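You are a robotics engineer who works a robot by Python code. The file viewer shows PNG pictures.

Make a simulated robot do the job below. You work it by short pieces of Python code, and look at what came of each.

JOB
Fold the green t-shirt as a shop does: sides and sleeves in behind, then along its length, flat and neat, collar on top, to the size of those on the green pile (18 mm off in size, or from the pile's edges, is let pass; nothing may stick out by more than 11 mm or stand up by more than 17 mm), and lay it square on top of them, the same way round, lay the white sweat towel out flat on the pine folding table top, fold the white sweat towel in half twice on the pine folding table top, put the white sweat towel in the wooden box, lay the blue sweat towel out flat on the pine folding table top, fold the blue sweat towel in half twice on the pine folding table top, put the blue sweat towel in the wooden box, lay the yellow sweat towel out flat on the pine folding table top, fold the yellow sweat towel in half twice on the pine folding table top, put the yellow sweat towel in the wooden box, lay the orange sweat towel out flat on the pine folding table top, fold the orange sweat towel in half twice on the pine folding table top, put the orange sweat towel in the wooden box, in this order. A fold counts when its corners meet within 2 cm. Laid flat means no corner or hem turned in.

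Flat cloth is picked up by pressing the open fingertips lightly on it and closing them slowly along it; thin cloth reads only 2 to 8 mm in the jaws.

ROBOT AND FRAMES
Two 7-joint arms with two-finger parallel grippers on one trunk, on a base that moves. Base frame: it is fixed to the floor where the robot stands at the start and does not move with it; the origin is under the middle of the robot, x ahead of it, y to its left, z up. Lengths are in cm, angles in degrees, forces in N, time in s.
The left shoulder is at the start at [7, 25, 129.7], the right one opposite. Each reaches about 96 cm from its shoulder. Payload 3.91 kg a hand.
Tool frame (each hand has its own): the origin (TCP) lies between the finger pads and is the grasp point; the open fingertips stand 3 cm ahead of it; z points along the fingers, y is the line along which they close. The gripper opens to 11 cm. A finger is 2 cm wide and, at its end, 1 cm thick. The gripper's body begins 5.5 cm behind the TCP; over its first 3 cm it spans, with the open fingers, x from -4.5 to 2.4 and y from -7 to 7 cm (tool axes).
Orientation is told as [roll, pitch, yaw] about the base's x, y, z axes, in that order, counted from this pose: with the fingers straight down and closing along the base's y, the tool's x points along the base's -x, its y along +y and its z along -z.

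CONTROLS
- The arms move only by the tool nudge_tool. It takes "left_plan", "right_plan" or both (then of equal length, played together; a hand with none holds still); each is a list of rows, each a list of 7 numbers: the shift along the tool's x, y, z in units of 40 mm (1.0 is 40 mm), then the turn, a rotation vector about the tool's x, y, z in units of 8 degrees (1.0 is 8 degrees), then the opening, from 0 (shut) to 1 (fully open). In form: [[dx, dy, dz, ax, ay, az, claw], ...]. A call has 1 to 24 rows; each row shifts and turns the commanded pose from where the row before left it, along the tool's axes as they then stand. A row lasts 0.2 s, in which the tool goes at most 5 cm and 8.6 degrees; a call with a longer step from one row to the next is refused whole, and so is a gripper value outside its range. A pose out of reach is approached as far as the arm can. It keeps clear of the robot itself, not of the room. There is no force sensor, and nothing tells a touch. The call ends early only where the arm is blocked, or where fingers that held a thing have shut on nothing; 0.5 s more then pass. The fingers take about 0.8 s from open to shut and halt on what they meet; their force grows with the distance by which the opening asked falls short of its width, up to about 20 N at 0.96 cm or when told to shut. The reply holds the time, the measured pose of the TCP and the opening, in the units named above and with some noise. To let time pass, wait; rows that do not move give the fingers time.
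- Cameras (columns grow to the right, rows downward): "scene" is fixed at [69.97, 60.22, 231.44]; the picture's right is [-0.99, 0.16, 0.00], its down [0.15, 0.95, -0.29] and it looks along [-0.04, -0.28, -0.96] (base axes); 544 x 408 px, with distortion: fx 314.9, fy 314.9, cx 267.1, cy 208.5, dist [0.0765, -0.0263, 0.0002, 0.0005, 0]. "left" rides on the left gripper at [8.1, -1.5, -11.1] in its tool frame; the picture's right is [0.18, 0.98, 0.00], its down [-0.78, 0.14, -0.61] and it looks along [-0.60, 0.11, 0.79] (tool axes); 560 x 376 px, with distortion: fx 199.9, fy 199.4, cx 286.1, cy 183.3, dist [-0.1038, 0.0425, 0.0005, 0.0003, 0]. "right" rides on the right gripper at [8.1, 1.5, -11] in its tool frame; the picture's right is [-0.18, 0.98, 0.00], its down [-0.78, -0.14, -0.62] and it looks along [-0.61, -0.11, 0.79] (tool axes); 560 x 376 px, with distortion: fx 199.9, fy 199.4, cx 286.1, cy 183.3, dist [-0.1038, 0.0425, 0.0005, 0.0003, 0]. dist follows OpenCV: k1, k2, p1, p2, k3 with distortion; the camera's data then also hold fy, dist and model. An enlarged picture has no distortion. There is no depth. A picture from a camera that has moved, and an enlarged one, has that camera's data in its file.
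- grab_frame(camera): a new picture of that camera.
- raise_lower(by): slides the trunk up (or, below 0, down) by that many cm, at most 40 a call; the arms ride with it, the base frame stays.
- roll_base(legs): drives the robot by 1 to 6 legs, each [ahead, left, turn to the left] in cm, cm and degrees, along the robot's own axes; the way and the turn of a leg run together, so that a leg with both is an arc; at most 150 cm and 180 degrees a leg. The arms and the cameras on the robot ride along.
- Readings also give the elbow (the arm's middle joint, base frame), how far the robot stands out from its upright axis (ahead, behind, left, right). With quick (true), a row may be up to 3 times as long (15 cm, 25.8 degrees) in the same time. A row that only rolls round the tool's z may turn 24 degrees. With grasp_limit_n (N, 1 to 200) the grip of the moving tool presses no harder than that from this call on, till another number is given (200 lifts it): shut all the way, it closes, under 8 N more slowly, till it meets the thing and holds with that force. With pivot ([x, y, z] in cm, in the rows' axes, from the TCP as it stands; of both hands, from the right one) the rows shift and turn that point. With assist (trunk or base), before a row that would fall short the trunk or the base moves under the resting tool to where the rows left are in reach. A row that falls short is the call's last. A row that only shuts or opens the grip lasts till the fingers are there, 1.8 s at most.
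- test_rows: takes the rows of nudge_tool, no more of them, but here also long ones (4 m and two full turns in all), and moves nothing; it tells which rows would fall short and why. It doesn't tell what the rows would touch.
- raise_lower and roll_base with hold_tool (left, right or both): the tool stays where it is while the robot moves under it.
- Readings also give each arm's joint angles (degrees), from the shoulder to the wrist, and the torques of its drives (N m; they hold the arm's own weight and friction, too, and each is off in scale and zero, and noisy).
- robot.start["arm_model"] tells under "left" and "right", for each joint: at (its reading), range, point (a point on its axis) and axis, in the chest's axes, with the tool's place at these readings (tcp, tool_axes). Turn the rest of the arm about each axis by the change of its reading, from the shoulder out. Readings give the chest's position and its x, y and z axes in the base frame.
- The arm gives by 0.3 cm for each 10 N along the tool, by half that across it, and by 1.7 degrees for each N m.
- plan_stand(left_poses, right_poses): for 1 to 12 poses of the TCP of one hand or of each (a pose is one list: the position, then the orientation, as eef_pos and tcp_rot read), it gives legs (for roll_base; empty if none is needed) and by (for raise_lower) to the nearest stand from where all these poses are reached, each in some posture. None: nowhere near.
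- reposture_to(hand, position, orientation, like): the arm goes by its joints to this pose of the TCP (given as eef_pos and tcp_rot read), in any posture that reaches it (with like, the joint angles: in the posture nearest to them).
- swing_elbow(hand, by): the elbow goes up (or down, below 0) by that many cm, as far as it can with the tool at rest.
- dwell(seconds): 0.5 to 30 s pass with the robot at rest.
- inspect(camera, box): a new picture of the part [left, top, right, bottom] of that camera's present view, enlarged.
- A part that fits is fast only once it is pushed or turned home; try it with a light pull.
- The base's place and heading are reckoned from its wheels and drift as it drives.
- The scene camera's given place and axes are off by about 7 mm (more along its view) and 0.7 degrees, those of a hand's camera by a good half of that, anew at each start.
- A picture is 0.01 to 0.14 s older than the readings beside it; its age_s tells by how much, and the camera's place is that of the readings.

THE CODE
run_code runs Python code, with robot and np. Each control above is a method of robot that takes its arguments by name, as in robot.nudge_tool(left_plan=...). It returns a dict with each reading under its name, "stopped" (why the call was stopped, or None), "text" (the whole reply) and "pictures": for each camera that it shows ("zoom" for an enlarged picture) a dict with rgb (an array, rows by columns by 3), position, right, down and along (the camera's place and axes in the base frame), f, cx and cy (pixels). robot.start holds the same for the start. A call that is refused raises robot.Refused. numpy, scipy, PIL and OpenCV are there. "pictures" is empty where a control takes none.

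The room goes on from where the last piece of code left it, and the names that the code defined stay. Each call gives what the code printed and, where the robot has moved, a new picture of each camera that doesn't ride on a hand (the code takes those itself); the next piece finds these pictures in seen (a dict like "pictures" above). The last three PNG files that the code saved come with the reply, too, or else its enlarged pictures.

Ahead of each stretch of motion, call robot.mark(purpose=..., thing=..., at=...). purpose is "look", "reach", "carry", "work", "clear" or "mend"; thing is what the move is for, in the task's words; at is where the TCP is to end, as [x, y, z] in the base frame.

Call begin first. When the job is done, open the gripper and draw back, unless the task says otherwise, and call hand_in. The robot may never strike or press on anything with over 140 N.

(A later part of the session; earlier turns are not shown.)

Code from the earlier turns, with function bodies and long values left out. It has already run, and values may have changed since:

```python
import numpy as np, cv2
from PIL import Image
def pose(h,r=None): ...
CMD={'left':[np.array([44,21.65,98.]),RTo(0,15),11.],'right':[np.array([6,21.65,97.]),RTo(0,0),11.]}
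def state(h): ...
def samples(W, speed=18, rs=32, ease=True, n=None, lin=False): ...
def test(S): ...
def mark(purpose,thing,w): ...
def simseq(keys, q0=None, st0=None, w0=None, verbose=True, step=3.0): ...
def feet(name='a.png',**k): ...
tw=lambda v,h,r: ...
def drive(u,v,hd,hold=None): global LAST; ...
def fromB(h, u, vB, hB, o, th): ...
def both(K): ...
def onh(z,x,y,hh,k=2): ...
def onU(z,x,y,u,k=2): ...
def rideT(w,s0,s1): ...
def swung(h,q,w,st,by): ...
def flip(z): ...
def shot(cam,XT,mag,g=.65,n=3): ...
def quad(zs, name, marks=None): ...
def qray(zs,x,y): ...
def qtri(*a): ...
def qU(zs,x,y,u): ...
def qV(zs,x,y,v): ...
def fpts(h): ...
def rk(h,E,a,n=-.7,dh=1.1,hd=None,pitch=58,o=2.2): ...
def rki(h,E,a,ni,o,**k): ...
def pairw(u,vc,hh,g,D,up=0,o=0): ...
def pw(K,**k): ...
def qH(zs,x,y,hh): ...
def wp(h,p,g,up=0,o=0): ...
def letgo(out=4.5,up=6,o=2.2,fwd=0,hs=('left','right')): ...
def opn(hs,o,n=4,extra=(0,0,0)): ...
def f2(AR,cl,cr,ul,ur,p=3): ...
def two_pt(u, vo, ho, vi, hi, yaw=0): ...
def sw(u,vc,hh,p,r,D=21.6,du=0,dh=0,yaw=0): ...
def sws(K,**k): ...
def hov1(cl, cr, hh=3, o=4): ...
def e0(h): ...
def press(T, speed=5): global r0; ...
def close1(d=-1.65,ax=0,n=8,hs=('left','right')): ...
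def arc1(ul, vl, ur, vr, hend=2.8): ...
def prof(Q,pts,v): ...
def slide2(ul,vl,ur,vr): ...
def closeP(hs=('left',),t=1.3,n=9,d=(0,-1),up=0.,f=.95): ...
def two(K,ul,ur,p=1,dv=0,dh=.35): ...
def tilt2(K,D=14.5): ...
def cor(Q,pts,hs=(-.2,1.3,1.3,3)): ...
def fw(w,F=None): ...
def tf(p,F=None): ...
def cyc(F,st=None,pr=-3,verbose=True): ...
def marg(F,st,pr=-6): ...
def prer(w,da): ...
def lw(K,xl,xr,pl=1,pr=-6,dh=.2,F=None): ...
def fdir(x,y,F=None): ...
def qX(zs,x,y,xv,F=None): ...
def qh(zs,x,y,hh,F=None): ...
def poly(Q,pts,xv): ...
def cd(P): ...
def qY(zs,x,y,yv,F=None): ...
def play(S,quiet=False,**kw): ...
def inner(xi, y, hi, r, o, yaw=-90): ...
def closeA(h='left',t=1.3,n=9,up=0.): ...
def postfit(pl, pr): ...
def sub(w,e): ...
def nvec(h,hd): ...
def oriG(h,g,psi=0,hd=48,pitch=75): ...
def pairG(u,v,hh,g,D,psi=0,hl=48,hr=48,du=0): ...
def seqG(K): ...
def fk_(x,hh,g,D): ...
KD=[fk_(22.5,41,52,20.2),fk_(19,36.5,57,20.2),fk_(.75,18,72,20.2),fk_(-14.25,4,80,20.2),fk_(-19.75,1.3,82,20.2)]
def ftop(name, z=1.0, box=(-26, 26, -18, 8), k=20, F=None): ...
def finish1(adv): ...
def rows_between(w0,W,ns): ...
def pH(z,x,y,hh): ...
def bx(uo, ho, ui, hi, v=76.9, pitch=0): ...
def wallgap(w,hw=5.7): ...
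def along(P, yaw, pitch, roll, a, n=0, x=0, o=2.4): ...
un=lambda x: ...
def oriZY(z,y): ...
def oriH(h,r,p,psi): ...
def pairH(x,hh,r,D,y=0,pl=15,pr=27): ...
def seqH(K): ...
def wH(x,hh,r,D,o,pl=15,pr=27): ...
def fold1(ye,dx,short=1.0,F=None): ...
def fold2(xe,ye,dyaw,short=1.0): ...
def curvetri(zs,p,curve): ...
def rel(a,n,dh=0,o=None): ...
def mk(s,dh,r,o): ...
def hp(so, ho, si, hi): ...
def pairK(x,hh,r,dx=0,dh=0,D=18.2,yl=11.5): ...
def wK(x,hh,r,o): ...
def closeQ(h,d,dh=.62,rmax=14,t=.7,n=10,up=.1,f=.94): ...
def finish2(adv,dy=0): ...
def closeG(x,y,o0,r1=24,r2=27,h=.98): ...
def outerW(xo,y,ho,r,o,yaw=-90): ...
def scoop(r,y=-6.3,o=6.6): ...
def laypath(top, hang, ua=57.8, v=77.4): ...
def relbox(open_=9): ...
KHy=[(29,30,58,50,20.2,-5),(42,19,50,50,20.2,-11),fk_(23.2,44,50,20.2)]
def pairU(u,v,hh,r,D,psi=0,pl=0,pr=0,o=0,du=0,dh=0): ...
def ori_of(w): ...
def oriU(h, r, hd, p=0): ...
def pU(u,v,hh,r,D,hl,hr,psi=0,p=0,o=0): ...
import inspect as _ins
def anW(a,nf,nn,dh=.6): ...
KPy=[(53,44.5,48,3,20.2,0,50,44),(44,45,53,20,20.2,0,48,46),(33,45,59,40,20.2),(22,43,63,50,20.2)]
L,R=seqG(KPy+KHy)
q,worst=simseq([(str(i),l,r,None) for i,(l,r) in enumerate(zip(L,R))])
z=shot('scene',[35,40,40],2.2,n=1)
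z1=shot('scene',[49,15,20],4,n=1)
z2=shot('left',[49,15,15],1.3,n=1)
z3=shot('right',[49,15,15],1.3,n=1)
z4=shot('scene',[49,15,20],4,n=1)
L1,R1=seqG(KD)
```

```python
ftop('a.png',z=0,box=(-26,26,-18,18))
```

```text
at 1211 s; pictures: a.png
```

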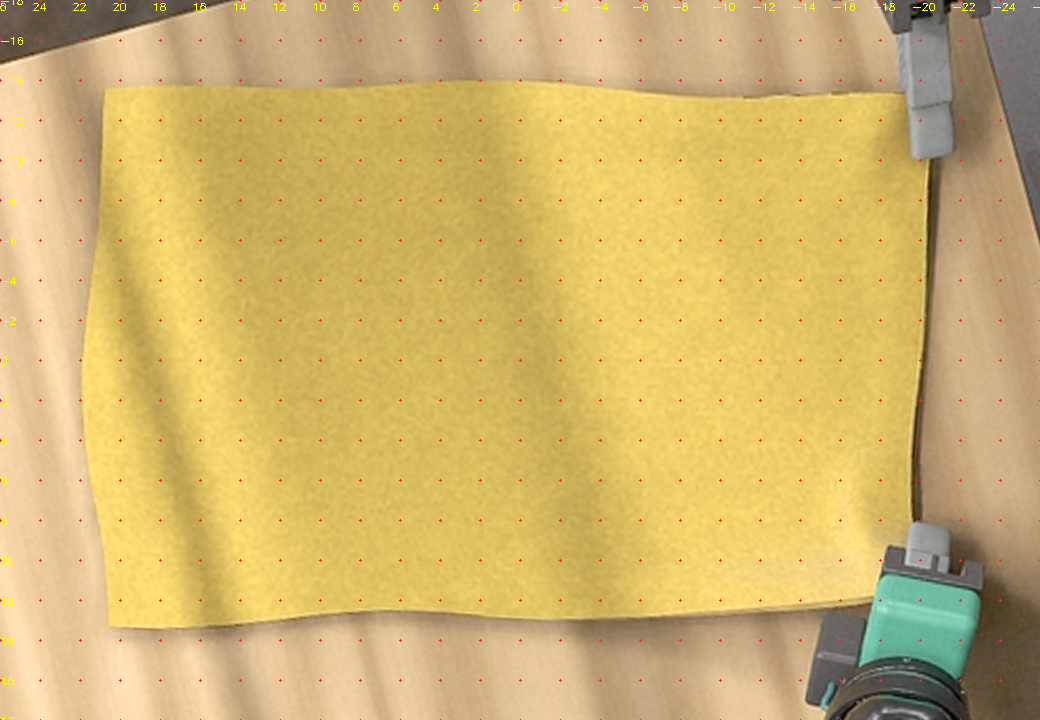

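```python
mark('clear','yellow sweat towel',state('left'))
play(letgo(out=4.4,up=4.5,o=2.6,fwd=1.5),quiet=True)
print(tf(state('left')),tf(state('right')))
Lw=[fw([-18.3,15,8,-6,0,-30,3.2]),fw([-18,12.5,6.5,-2,1,-12,3.7]),fw([-17.8,11.2,3.5,0,2,-3,4])]
Rw=[fw([-9,-10,10.5,7,1,30,3.2]),fw([9,4,9.5,2,4,8,3.7]),fw([17.4,11.3,3.6,0,6,-3,4])]
S=samples({'left':Lw,'right':Rw},speed=18);t=test(S);print(t[:300]);assert 'every row' in t
mark('reach','yellow sweat towel',Lw[-1])
play(S)
ftop('a.png',z=0,box=(-26,26,-18,18));feet('b.png',zc=0)
```

```text
[-17.56  15.27   6.76] [-17.56 -14.49   6.76]
left 16 rows, max step 1.0 6.0
right 16 rows, max step 3.6 5.9
every row is in reach
t 1217.4 chest z 129.42
  left tip [12.58 36.97  3.55] err [-0.12  0.06  0.05] [-15.4   2.   -3.2] open 4.0 q [ 56  48 -92 124  55 -77  58] el [  0  73 113] tq [12.5  3.9  8.5  6.5 -0.2  0.   0.1]
  right tip [46.72 28.    3.52] err [ 0.01  0.09 -0.08] [-15.    5.7  -3.1] open 3.85 q [ 72  -7 -95  37  74 -74  68] el [ 21   3 117] tq [27.3 -2.8  6.5  1.   0.  -0.1  0.1]
at 1217 s; pictures: scene, a.png, b.png
```

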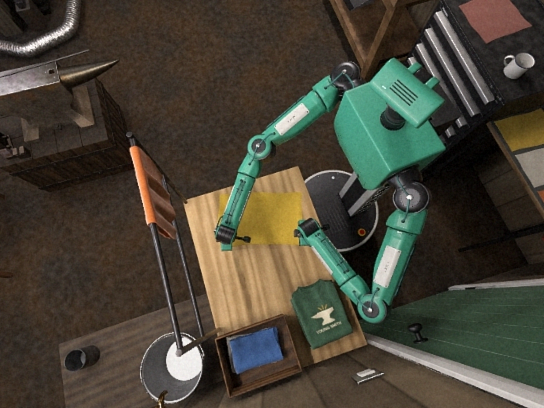

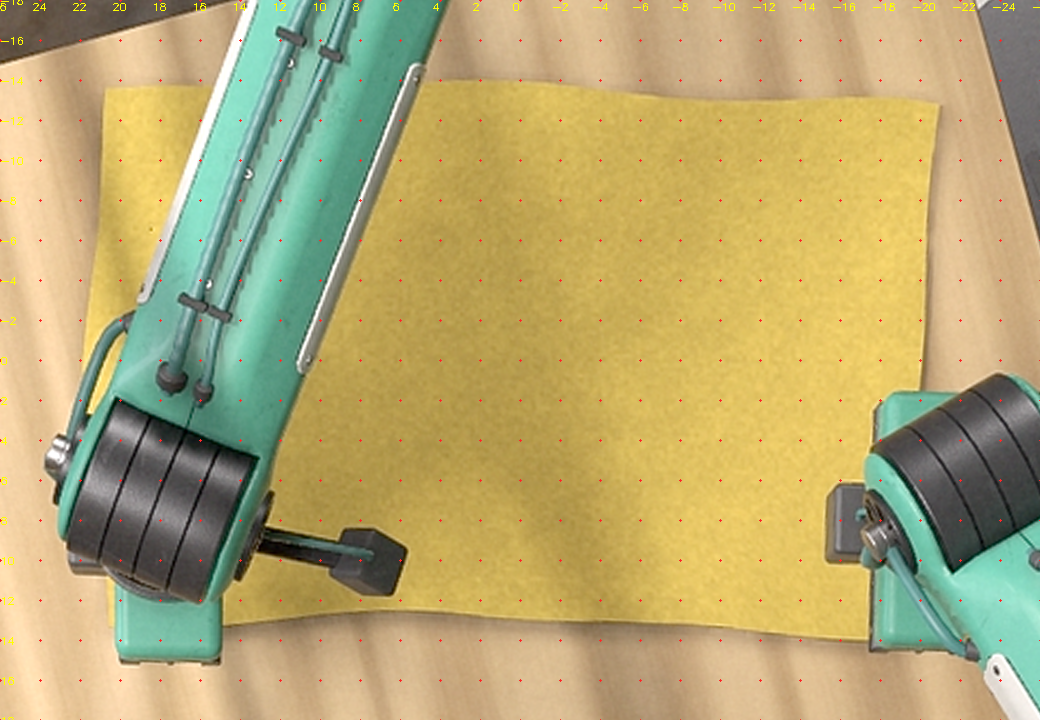

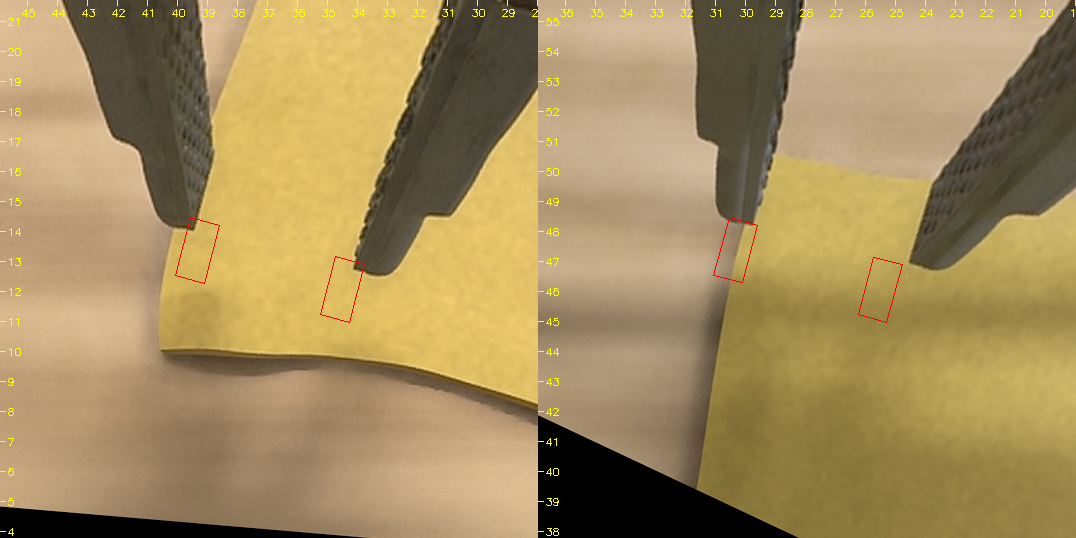

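```python
def fpx(h,x,y,R=9,k=30):
    w=state(h);x=x-(538 if h=='right' else 0);return tf([w[0]+R-y/k,w[1]+R-x/k,0])[:2].round(2)
print('L corner',fpx('left',161,351),'edge',fpx('left',170,245),fpx('left',162,290),'hem',fpx('left',300,355),fpx('left',400,368),fpx('left',530,403))
print('R corner',fpx('right',775,153),'edge',fpx('right',738,278),fpx('right',752,228),'hem',fpx('right',850,168),fpx('right',925,179))
```

```text
L corner [-21.35  14.01] edge [-17.86  14.64] [-19.38  14.5 ] hem [-20.28   9.5 ] [-19.83   6.17] [-19.84   1.68]
R corner [20.88 13.37] edge [16.54 13.48] [18.27 13.47] hem [21.05 10.83] [21.34  8.32]
at 1217 s; pictures: none, as the robot has not moved
```

```python
T1={'left':fw([-18.0,12.75,-.24,0,2,-3,4]),'right':fw([17.5,11.7,-.26,0,8,-3,4])}
print(test({h:np.array([T1[h]]) for h in T1})[:200])
mark('reach','yellow sweat towel',T1['left'])
press(T1)
closeP(('left','right'),t=.35,n=9,d=fdir(0,-1),up=.1,f=.92)
Q=quad([shot('left',state('left')[:3]+[0,0,.5],4,n=2),shot('right',state('right')[:3]+[0,0,.5],4,n=2),shot('left',state('left')[:3],1.8,n=2),shot('right',state('right')[:3],1.8,n=2)],'a.png')
print(tf(state('left')),tf(state('right')))
```

```text
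left 1 rows, max step 4.1 0.0
right 1 rows, max step 3.9 2.0
every row is in reach
{'left': (6.6, [12.95, 38.37, -0.14]), 'right': (5.1, [46.88, 28.26, -0.2])}
{'left': (0.77, 2.5), 'right': (0.46, 2.0)}
[-17.87  11.05  -0.32] [17.52  9.93 -0.21]
at 1226 s; pictures: scene, a.png
```

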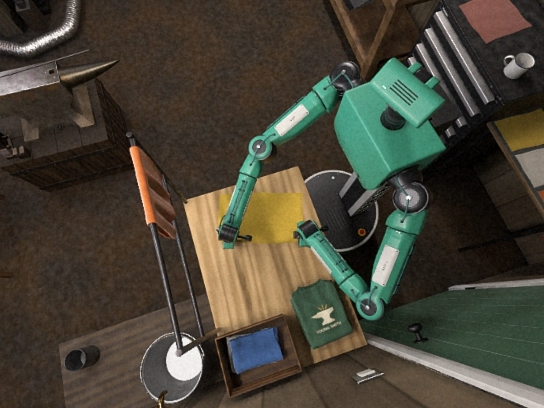

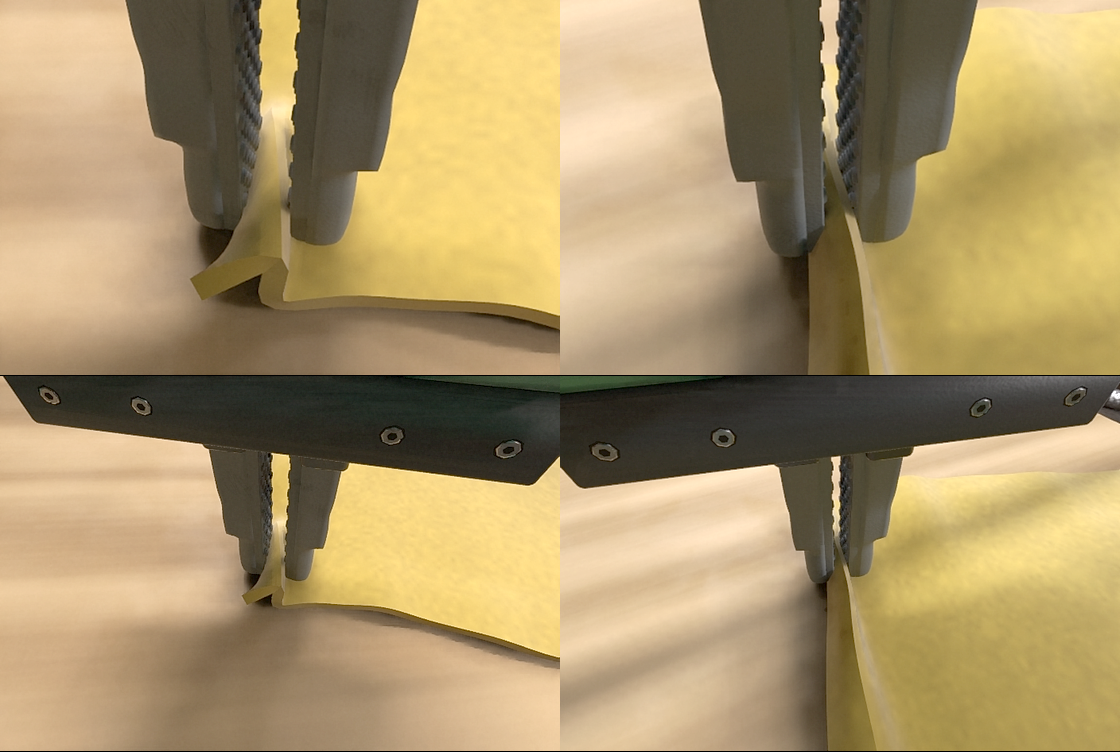

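```python
YE={'left':-9.15,'right':-9.75}
W=fold1(YE,{'left':-.15,'right':-.4})
S=samples(W,speed=12,rs=25);t=test(S);print(t[:200]);assert 'every row' in t
mark('work','yellow sweat towel',W['left'][-1])
play(S)
ftop('a.png',z=.3,box=(-26,26,-18,8));feet('b.png',zc=0)
print(tf(state('left')),tf(state('right')))
```

```text
left 14 rows, max step 2.5 5.1
right 14 rows, max step 2.5 5.1
every row is in reach
t 1230.1 chest z 129.49
  left tip [ 7.37 18.38  2.03] err [-0.13  0.1   0.13] [-15.3   2.1  35.8] open 0.75 q [  68   -9 -120  102   66 -106  101] el [ 16  38 114] tq [14.3 -3.9  9.3  5.1 -0.  -0.6  0.1]
  right tip [41.15  8.71  1.96] err [-0.12  0.08 -0.04] [-15.2   2.7  36.1] open 0.44 q [ 58  41 -86  84  86 -38  54] el [ 13 -30 113] tq [21.6  4.   9.7  3.   0.3  0.6  0.1]
[-18.02  -8.15   1.9 ] [17.12 -8.75  2.  ]
at 1230 s; pictures: scene, a.png, b.png
```

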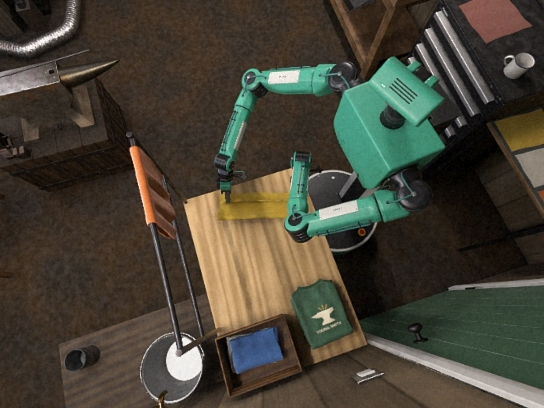

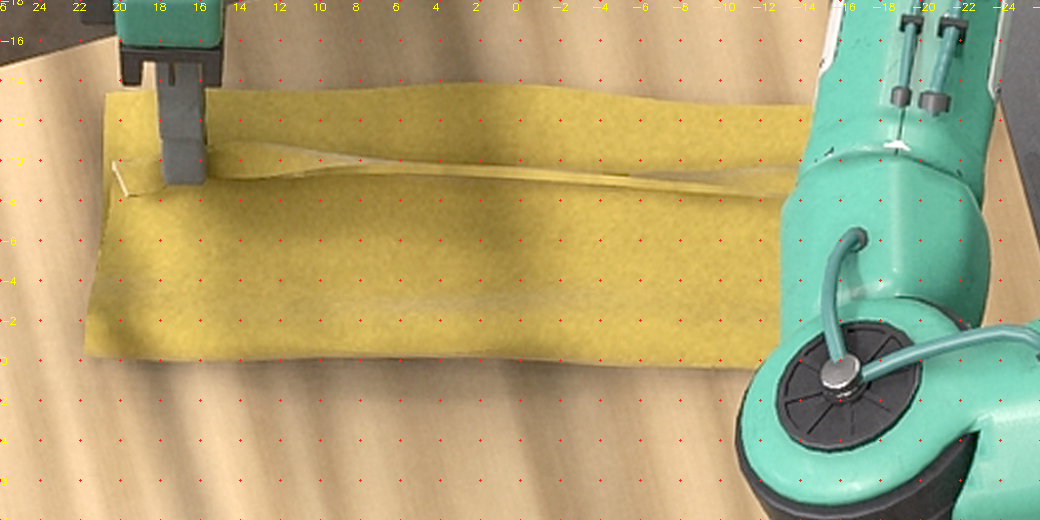

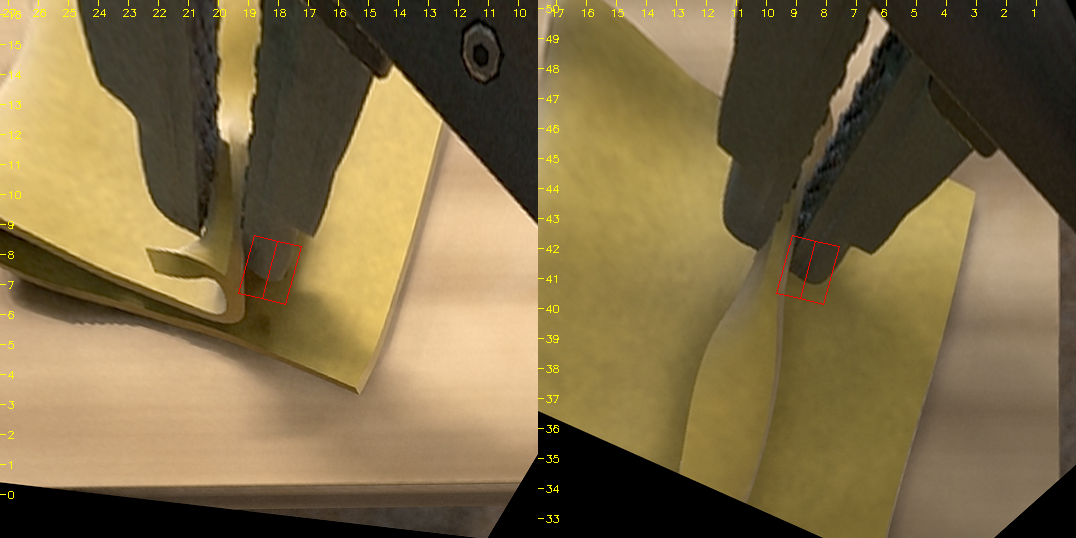

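```python
print('L bottom corner',fpx('left',360,392),' R bottom corner',fpx('right',974,193))
z1=shot('left',fw([-20,-1,.3])[:3],2.5,n=3);z2=shot('left',fw([-20,-7,.3])[:3],2.0,n=3);z3=shot('right',fw([19,-4,.3])[:3],1.6,n=3);z4=shot('right',fw([20,-9,1])[:3],3,n=3)
Q=quad([z1,z2,z3,z4],'a.png')
```

```text
L bottom corner [-21.17 -12.1 ]  R bottom corner [ 21.03 -13.43]
at 1230 s; pictures: a.png
```

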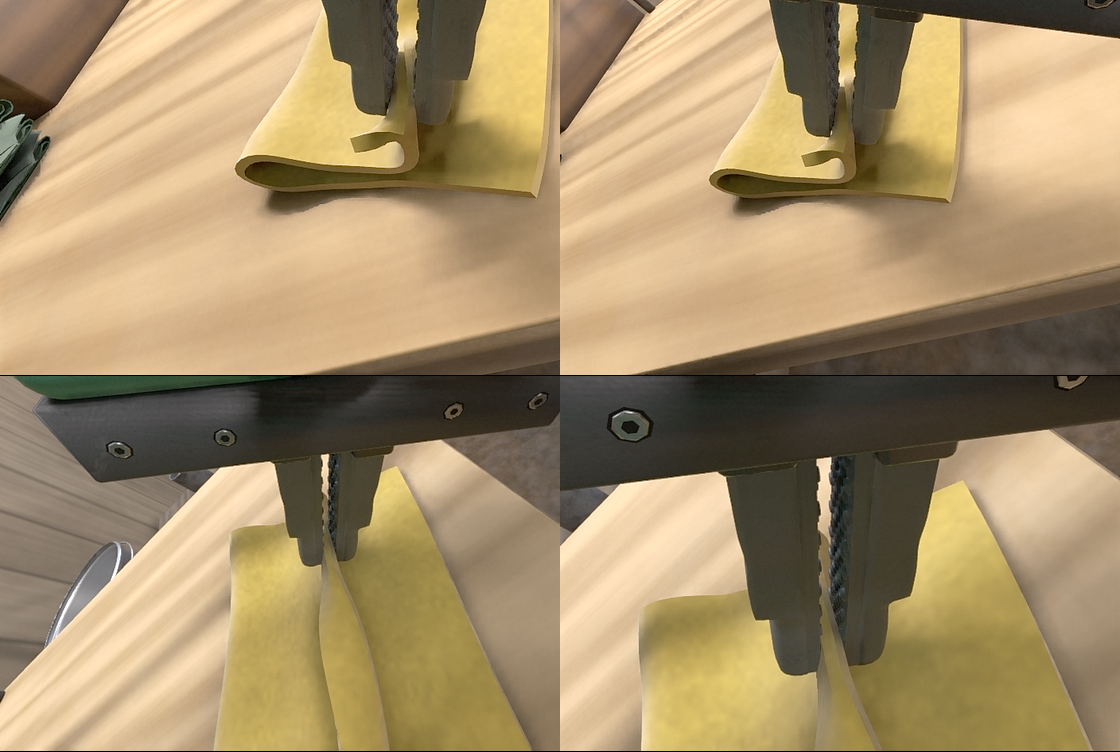

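```python
for hh in(.4,.8,1.2): print(hh,tf(qH(Q,235,170,hh)).round(2))
print('corner',tf(qH(Q,538,197,-.4)).round(2),tf(qH(Q,531,194,0)).round(2))
for hh in(1.5,2,2.5,3): print(hh,tf(qH(Q,352,146,hh)).round(2),tf(qH(Q,412,165,hh-1.2)).round(2))
```

```text
0.4 [-19.45   2.74   0.4 ]
0.8 [-19.69   2.07   0.8 ]
1.2 [-19.92   1.4    1.2 ]
corner [-21.06 -11.96  -0.4 ] [-21.13 -11.93   0.  ]
1.5 [-19.72  -5.78   1.5 ] [-20.03  -7.69   0.3 ]
2 [-20.03  -6.31   2.  ] [-20.31  -8.09   0.8 ]
2.5 [-20.35  -6.85   2.5 ] [-20.58  -8.5    1.3 ]
3 [-20.66  -7.38   3.  ] [-20.85  -8.89   1.8 ]
at 1230 s; pictures: none, as the robot has not moved
```

```python
finish1({'left':1.05,'right':.7})
print(tf(state('left')),tf(state('right')))
Rw=[fw([18.5,-11.5,7.5,50,2,12,3.4]),fw([19.7,-7.8,5.5,80,1,9,3.7]),fw([19.9,-7,3.2,86,1,8,3.8])]
S=samples({'right':Rw},speed=14,rs=35);t=test(S);print(t[:200]);assert 'every row' in t
mark('reach','yellow sweat towel',Rw[-1])
play(S)
ftop('a.png',z=.3,box=(-26,26,-18,8));feet('b.png',zc=0.2)
```

```text
[-18.05 -13.2    8.18] [ 17.08 -13.83   7.86]
right 13 rows, max step 1.6 6.5
every row is in reach
t 1238.6 chest z 129.52
  left tip [ 5.93 13.59  8.31] err [-0.22  0.18  0.13] [-15.2   2.1  14.8] open 3.04 q [  71   -2 -108  114   66  -98  100] el [ 17  42 116] tq [14.5 -3.   9.8  4.8 -0.1 -0.3  0. ]
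  right tip [44.31  9.72  3.17] err [-0.07  0.13 -0.03] [70.9  0.9  8.5] open 3.65 q [ 72  20 -94  60  88 -75 -26] el [ 21 -16 117] tq [26.2  1.   8.7  1.2  0.1  0.1  0.1]
at 1239 s; pictures: scene, a.png, b.png
```

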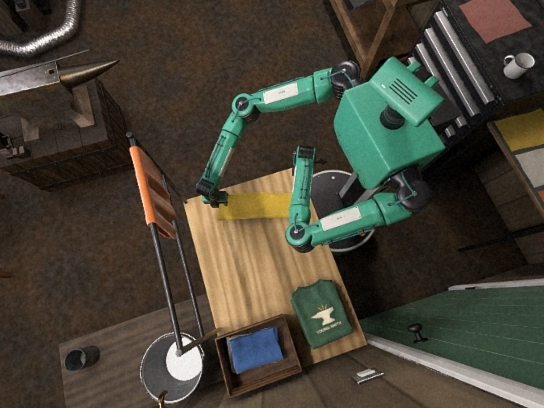

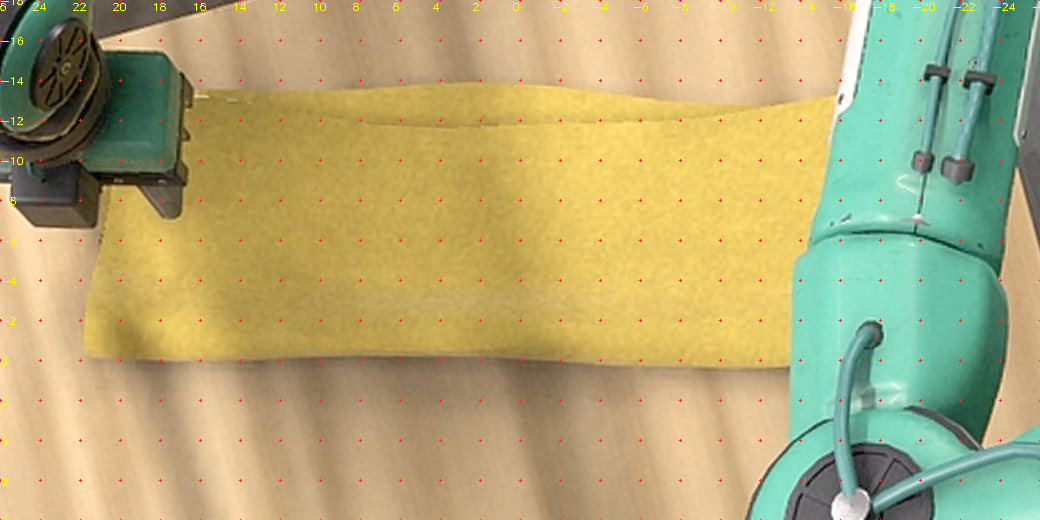

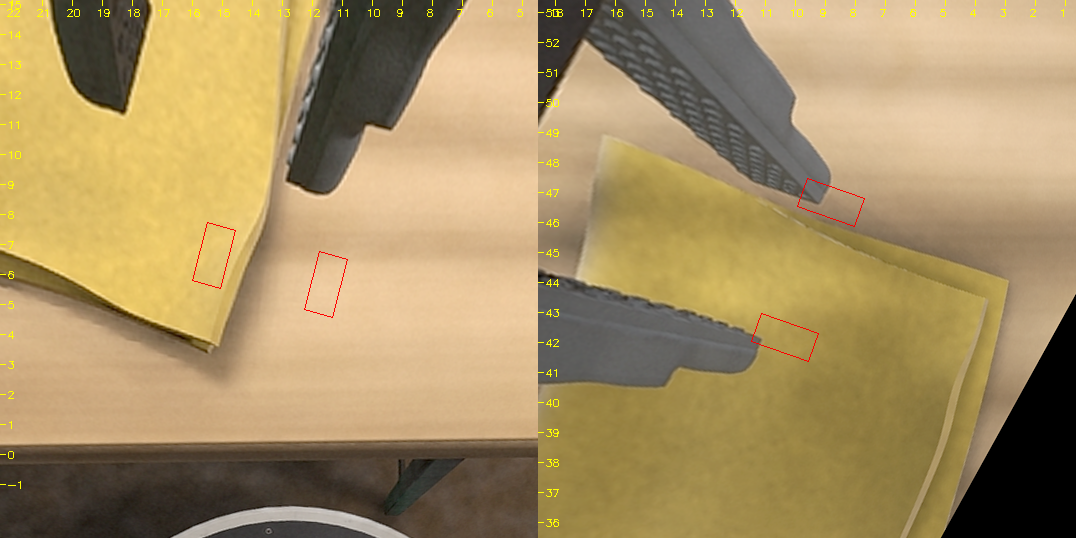

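```python
for n_,p in dict(Lb=(210,353),Lt=(213,348)).items(): print(n_,fpx('left',*p))
for n_,p in dict(bot=(1008,281),top=(987,298),h1=(810,222),h2=(870,241),t2=(870,256),h3=(750,194),apex=(603,135)).items(): print(n_,fpx('right',*p))
z1=shot('right',fw([20.5,-12,.2])[:3],5,n=3);z2=shot('left',fw([-21,-12,.2])[:3],6,n=3);z3=shot('right',fw([20,-6,.2])[:3],2.2,n=3);z4=shot('left',fw([-20,-6,.2])[:3],2.8,n=3)
Q=quad([z1,z2,z3,z4],'a.png')
```

```text
Lb [-21.24 -11.98]
Lt [-21.05 -12.04]
bot [ 21.27 -13.53]
top [ 20.54 -13.  ]
h1 [21.46 -6.65]
h2 [21.37 -8.75]
t2 [20.89 -8.88]
h3 [21.85 -4.48]
apex [22.48  0.77]
at 1239 s; pictures: a.png
```

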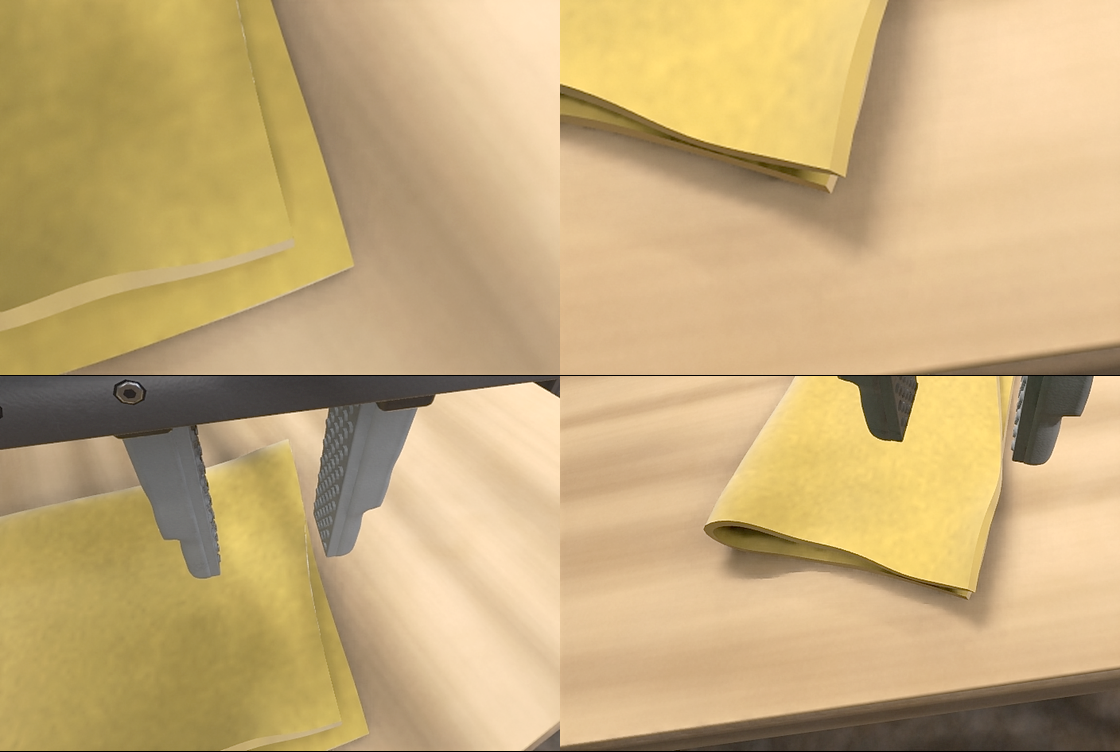

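```python
T2={'right':fw([20.1,-6.8,-.3,86.5,1,8,3.8])}
mark('reach','yellow sweat towel',T2['right'])
press(T2)
closeQ('right',fdir(-1,0))
p=state('right')[:3]
Q=quad([shot('right',p+[0,0,.5],5,n=2),shot('right',p,2,n=2),shot('left',p+[0,0,.5],6,n=2) if 0 else shot('scene',p,14,n=4),shot('right',fw([19,-12,.5])[:3],4,n=2)],'a.png')
print(tf(state('right')))
```

```text
{'right': (3.0, [44.63, 9.78, -0.24])}
right 0.79 4.0
[18.74 -6.91 -0.3 ]
at 1248 s; pictures: scene, a.png
```

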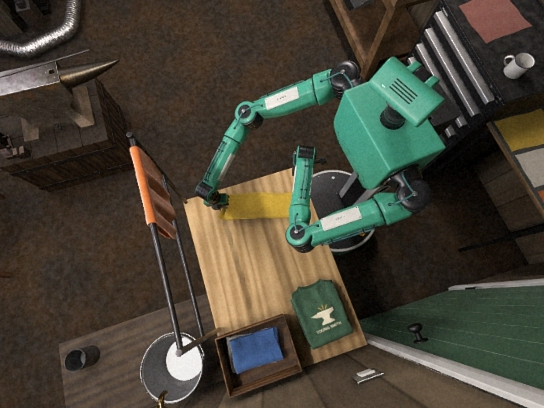

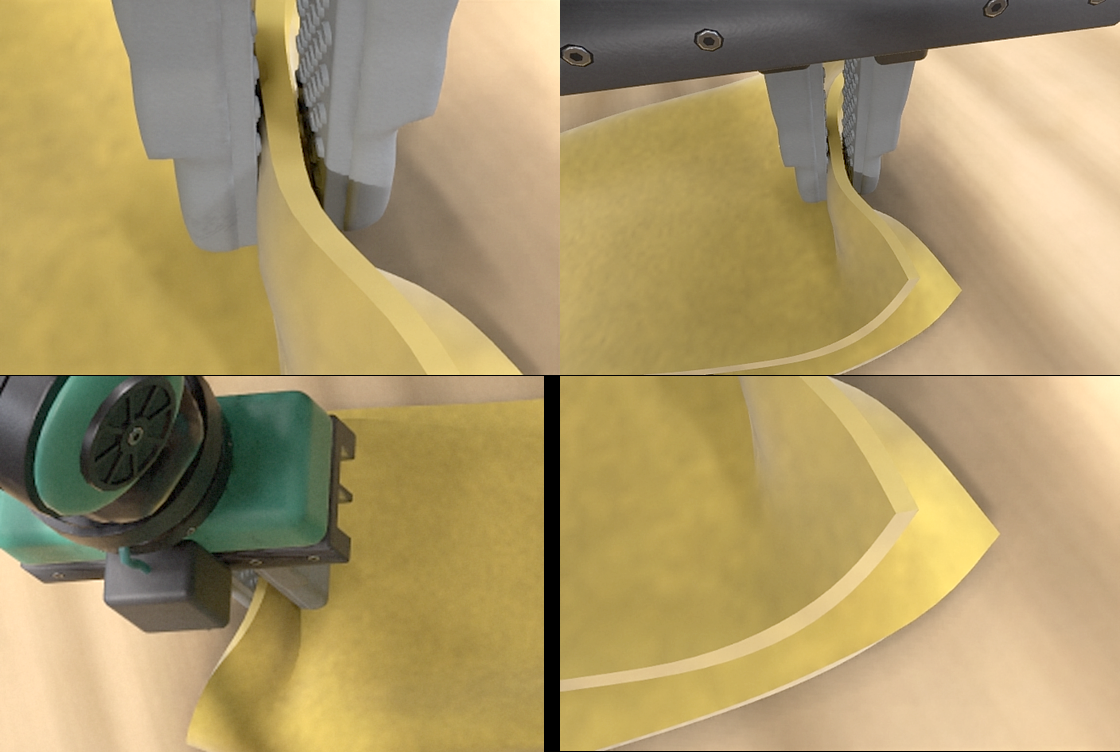

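```python
z=shot('right',p+[0,0,.6],6,g=.5,n=8)
Image.fromarray(cv2.resize(np.ascontiguousarray(z['show']),None,fx=2,fy=2,interpolation=cv2.INTER_CUBIC)).save('a.png')
z=shot('scene',fw([19.5,-4,.8])[:3],24,g=.55,n=8)
Image.fromarray(cv2.resize(np.ascontiguousarray(z['show']),None,fx=1.6,fy=1.6,interpolation=cv2.INTER_CUBIC)).save('b.png')
```

```text
at 1248 s; pictures: a.png, b.png
```

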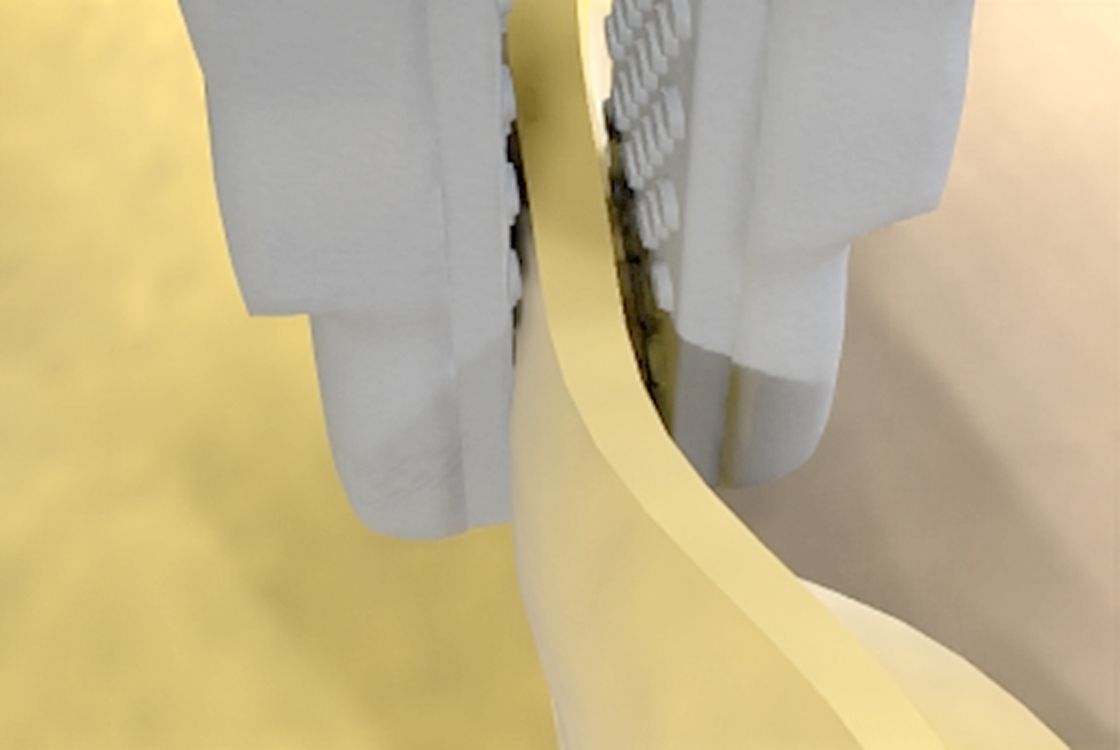

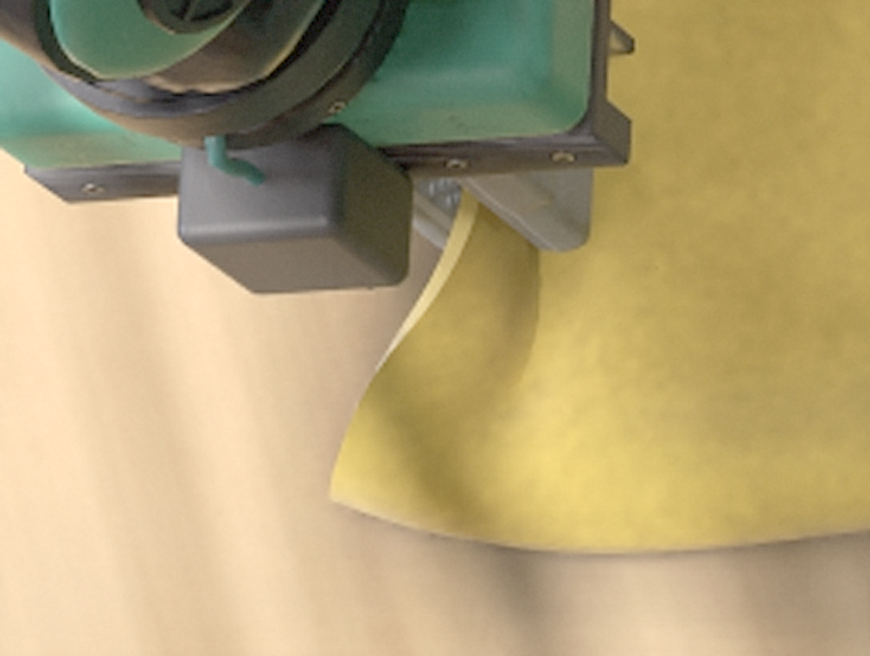

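```python
W2=fold2(-18.4,-6.7,6.5);W2['right'][0][5]=10;W2['right'][1][5]=3
a=tf(state('right'));print([tf(w).round(1) for w in W2['right']])
wl=fw([a[0]-1.6,a[1],4.6,86.7,1,8,0])
mark('work','yellow sweat towel',W2['right'][-1])
play(samples({'right':[W2['right'][0],wl]},speed=7))
p=state('right')[:3]
Q=quad([shot('right',p+[0,0,.3],5,n=2),shot('right',p,1.8,n=2),shot('scene',p,12,n=4),shot('right',fw([18,-12,1.5])[:3],3,n=2)],'a.png')
```

```text
[array([18.2, -6.9,  2.5]), array([14.1, -6.9,  8.3]), array([ 6.2, -6.8, 12.6]), array([-0.4, -6.8, 13.3]), array([-8.5, -6.7,  8.6]), array([-14.8,  -6.7,   4.4]), array([-17.4,  -6.7,   2.6])]
t 1249.7 chest z 129.49
  left tip [ 5.94 13.59  8.31] err [-0.21  0.18  0.13] [-15.2   2.1  14.8] open 3.04 q [  71   -2 -108  114   66  -98  100] el [ 17  42 116] tq [14.9 -3.2  9.9  4.6 -0.1 -0.3  0.1]
  right tip [41.72 10.57  4.59] err [-0.03  0.17 -0.01] [71.6  1.   8.5] open 0.77 q [ 72  23 -94  68  87 -76 -21] el [ 21 -18 118] tq [25.4  0.9  9.5  1.1  0.3 -0.   0.1]
at 1250 s; pictures: scene, a.png
```

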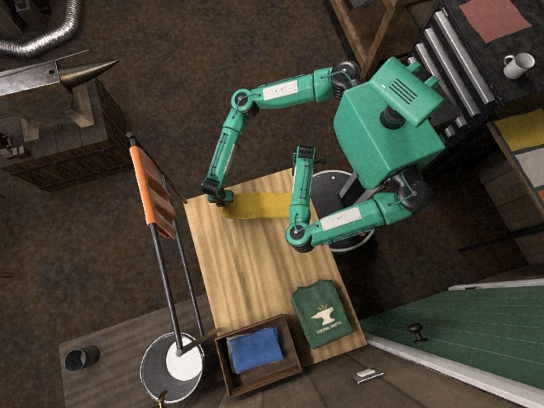

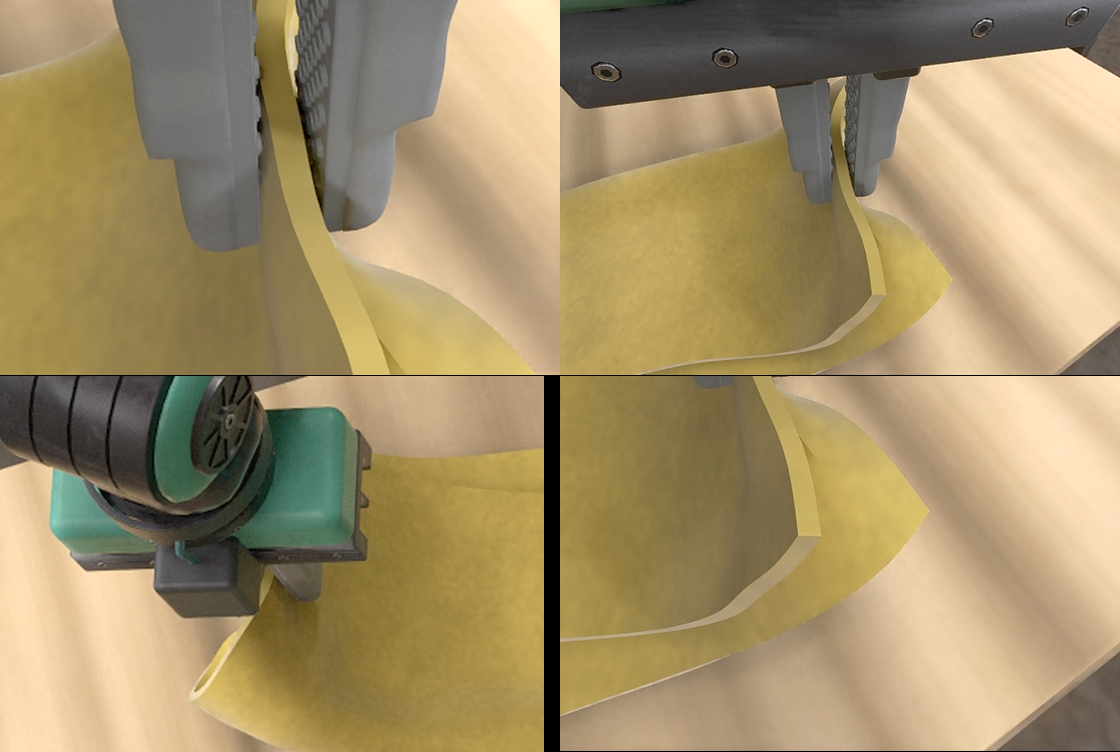

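```python
Wr=W2['right'][1:];Wl=W2['left'][:6]
Wl=[fw([-19,-10,9.5,-14,3,14,3.2]),fw([-18.5,-1,11.5,-45,7,12,3.4]),fw([-18.2,6,12,-70,10,11,3.7]),fw([-18,10,11.5,-86,14,10,4]),fw([-18,10.3,11,-90,14,10,4]),fw([-18,10.3,11,-90,14,10,4])]
S=samples({'left':Wl,'right':Wr},speed=12,rs=40);t=test(S);print(t[:300]);assert 'every row' in t
play(S)
ftop('a.png',z=.5,box=(-28,8,-18,8),k=28)
p=state('right')[:3]
Q=quad([shot('right',p+[0,0,.3],3.5,n=2),shot('right',fw([-19,-11,.5])[:3],2.5,n=2),shot('left',fw([-19,-6,1])[:3],3,n=2),shot('right',fw([-8,-11,.5])[:3],1.2,n=2)],'b.png')
print(tf(state('right')))
```

```text
left 20 rows, max step 2.6 8.7
right 20 rows, max step 2.7 3.1
every row is in reach
Traceback (most recent call last):
  File "code459", line 4, in <module>
    play(S)
    ~~~~^^^
  File "code270", line 4, in play
    if not _play0(S,quiet,**kw): raise RuntimeError('move stopped')
           ~~~~~~^^^^^^^^^^^^^^
  File "code19", line 42, in play
    LAST=robot.nudge_tool(**{h+'_plan':R[h][0] for h in S},**kw)
Refused: row 9 steps farther than a row can; nothing moved
at 1250 s; pictures: scene
```

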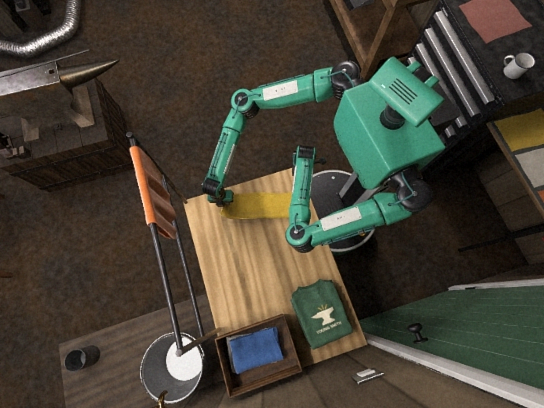

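```python
print(tf(state('right')),tf(state('left')),pose('right')[0]-CMD['right'][0],pose('left')[0]-CMD['left'][0])
S=samples({'left':Wl,'right':Wr},speed=12,rs=33);t=test(S);print(t[:300]);assert 'every row' in t
play(S)
ftop('a.png',z=.5,box=(-28,8,-18,8),k=28)
p=state('right')[:3]
Q=quad([shot('right',p+[0,0,.3],3.5,n=2),shot('right',fw([-19,-11,.5])[:3],2.5,n=2),shot('left',fw([-19,-6,1])[:3],3,n=2),shot('right',fw([-8,-11,.5])[:3],1.2,n=2)],'b.png')
print(tf(state('right')))
```

```text
[17.14 -6.91  4.6 ] [-18.05 -13.2    8.18] [-0.03  0.17 -0.01] [-0.21  0.18  0.13]
left 22 rows, max step 2.1 7.0
right 22 rows, max step 2.7 3.0
every row is in reach
t 1255.2 chest z 129.54
  left tip [12.19 36.18 11.08] err [-0.09  0.1   0.07] [-105.4   14.4   10.2] open 3.94 q [  92   51 -126  133   60  -48  -19] el [  3  75 129] tq [12.8 -0.4  8.2  4.4 -0.3  0.4  0.1]
  right tip [ 8.44 19.77  2.78] err [-0.    0.23  0.19] [ 77.9   1.1 -32.5] open 0.75 q [  63    5 -121  120   30 -104   54] el [ 20  -6 111] tq [15.1 -2.3  7.4  5.6 -0.2 -0.4  0. ]
[-17.4  -6.7   2.6]
at 1255 s; pictures: scene, a.png, b.png
```

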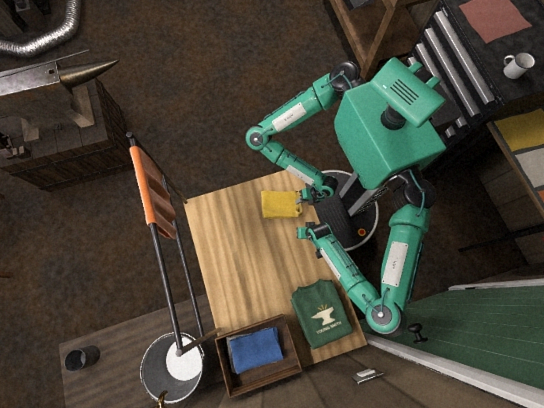

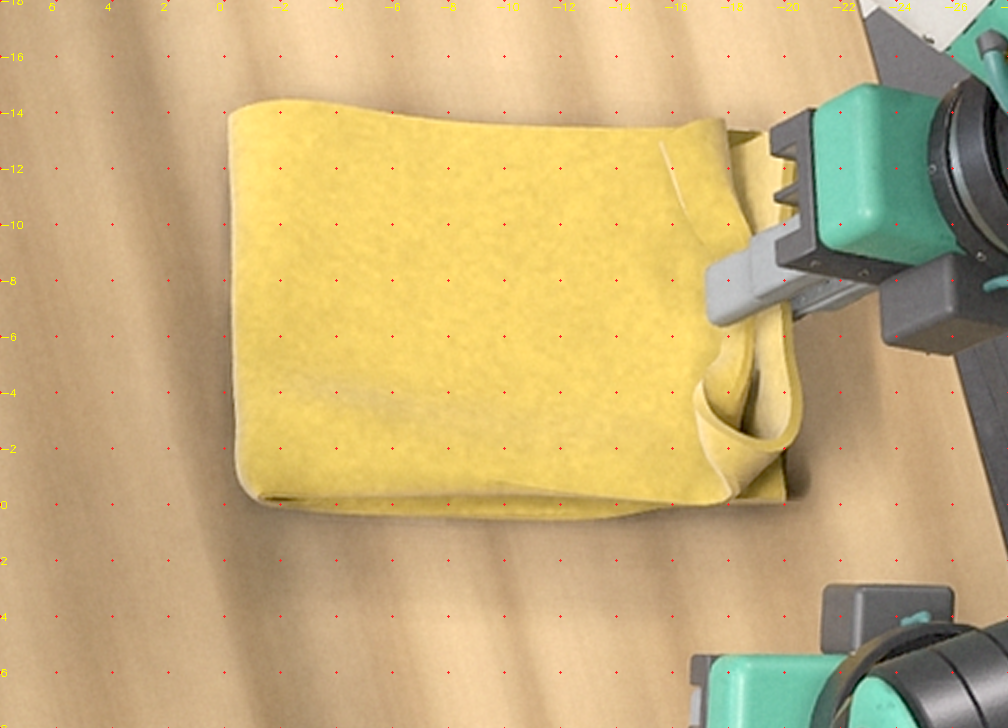

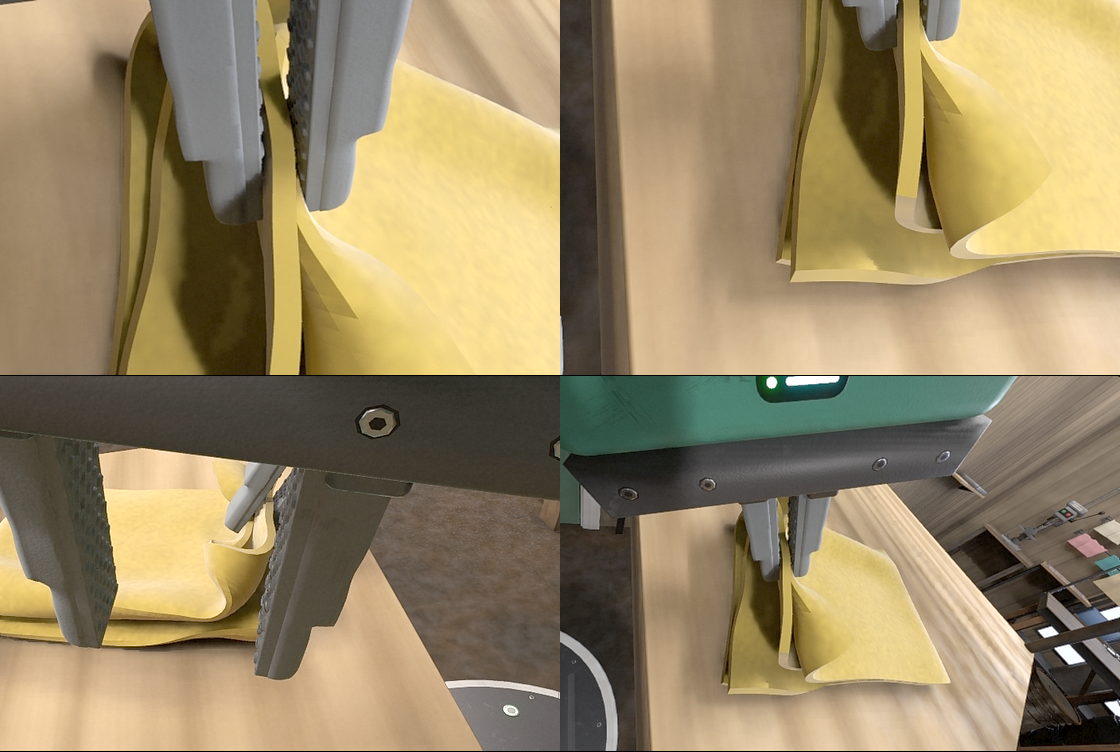

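```python
print('L1',tf(qH(Q,779,262,0)).round(2),'L2',tf(qH(Q,791,275,.5)).round(2),tf(qH(Q,791,275,.9)).round(2))
for hh in(1,1.5,2): print(hh,'L4 bend',tf(qH(Q,950,250,hh)).round(2),'L4 edge',tf(qH(Q,1040,254,hh)).round(2),'L3 bend',tf(qH(Q,915,228,hh)).round(2),'L3 corner',tf(qH(Q,905,196,hh+2)).round(2),'L4 corner',tf(qH(Q,1050,165,hh+.5)).round(2))
```

```text
L1 [-20.64 -12.91   0.  ] L2 [-20.51 -13.28   0.5 ] [-20.66 -13.33   0.9 ]
1 L4 bend [-15.87 -13.09   1.  ] L4 edge [-12.28 -13.4    1.  ] L3 bend [-16.99 -12.49   1.  ] L3 corner [-18.52 -12.18   3.  ] L4 corner [-11.   -10.79   1.5 ]
1.5 L4 bend [-16.26 -13.17   1.5 ] L4 edge [-12.8  -13.45   1.5 ] L3 bend [-17.33 -12.59   1.5 ] L3 corner [-18.86 -12.31   3.5 ] L4 corner [-11.61 -10.97   2.  ]
2 L4 bend [-16.65 -13.24   2.  ] L4 edge [-13.33 -13.52   2.  ] L3 bend [-17.67 -12.69   2.  ] L3 corner [-19.19 -12.45   4.  ] L4 corner [-12.2  -11.14   2.5 ]
at 1255 s; pictures: none, as the robot has not moved
```

```python
finish2(.7,-.05)
print(tf(state('right')),state('right'))
ftop('a.png',z=.5,box=(-28,8,-18,8),k=28)
Q=quad([shot('right',fw([-20,-12.5,.5])[:3],5,n=2),shot('right',fw([-18,-7,.5])[:3],2.2,n=2),shot('left',fw([-19,-6,1])[:3],3,n=2),shot('scene',fw([-20,-12,.5])[:3],20,n=4)],'b.png')
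```

```text
right 12 rows, max step 1.6 3.7
every row is in reach
[-20.47  -9.2    9.03] [  4.85  17.91   9.03  86.     1.   -13.     2.9 ]
at 1260 s; pictures: scene, a.png, b.png
```

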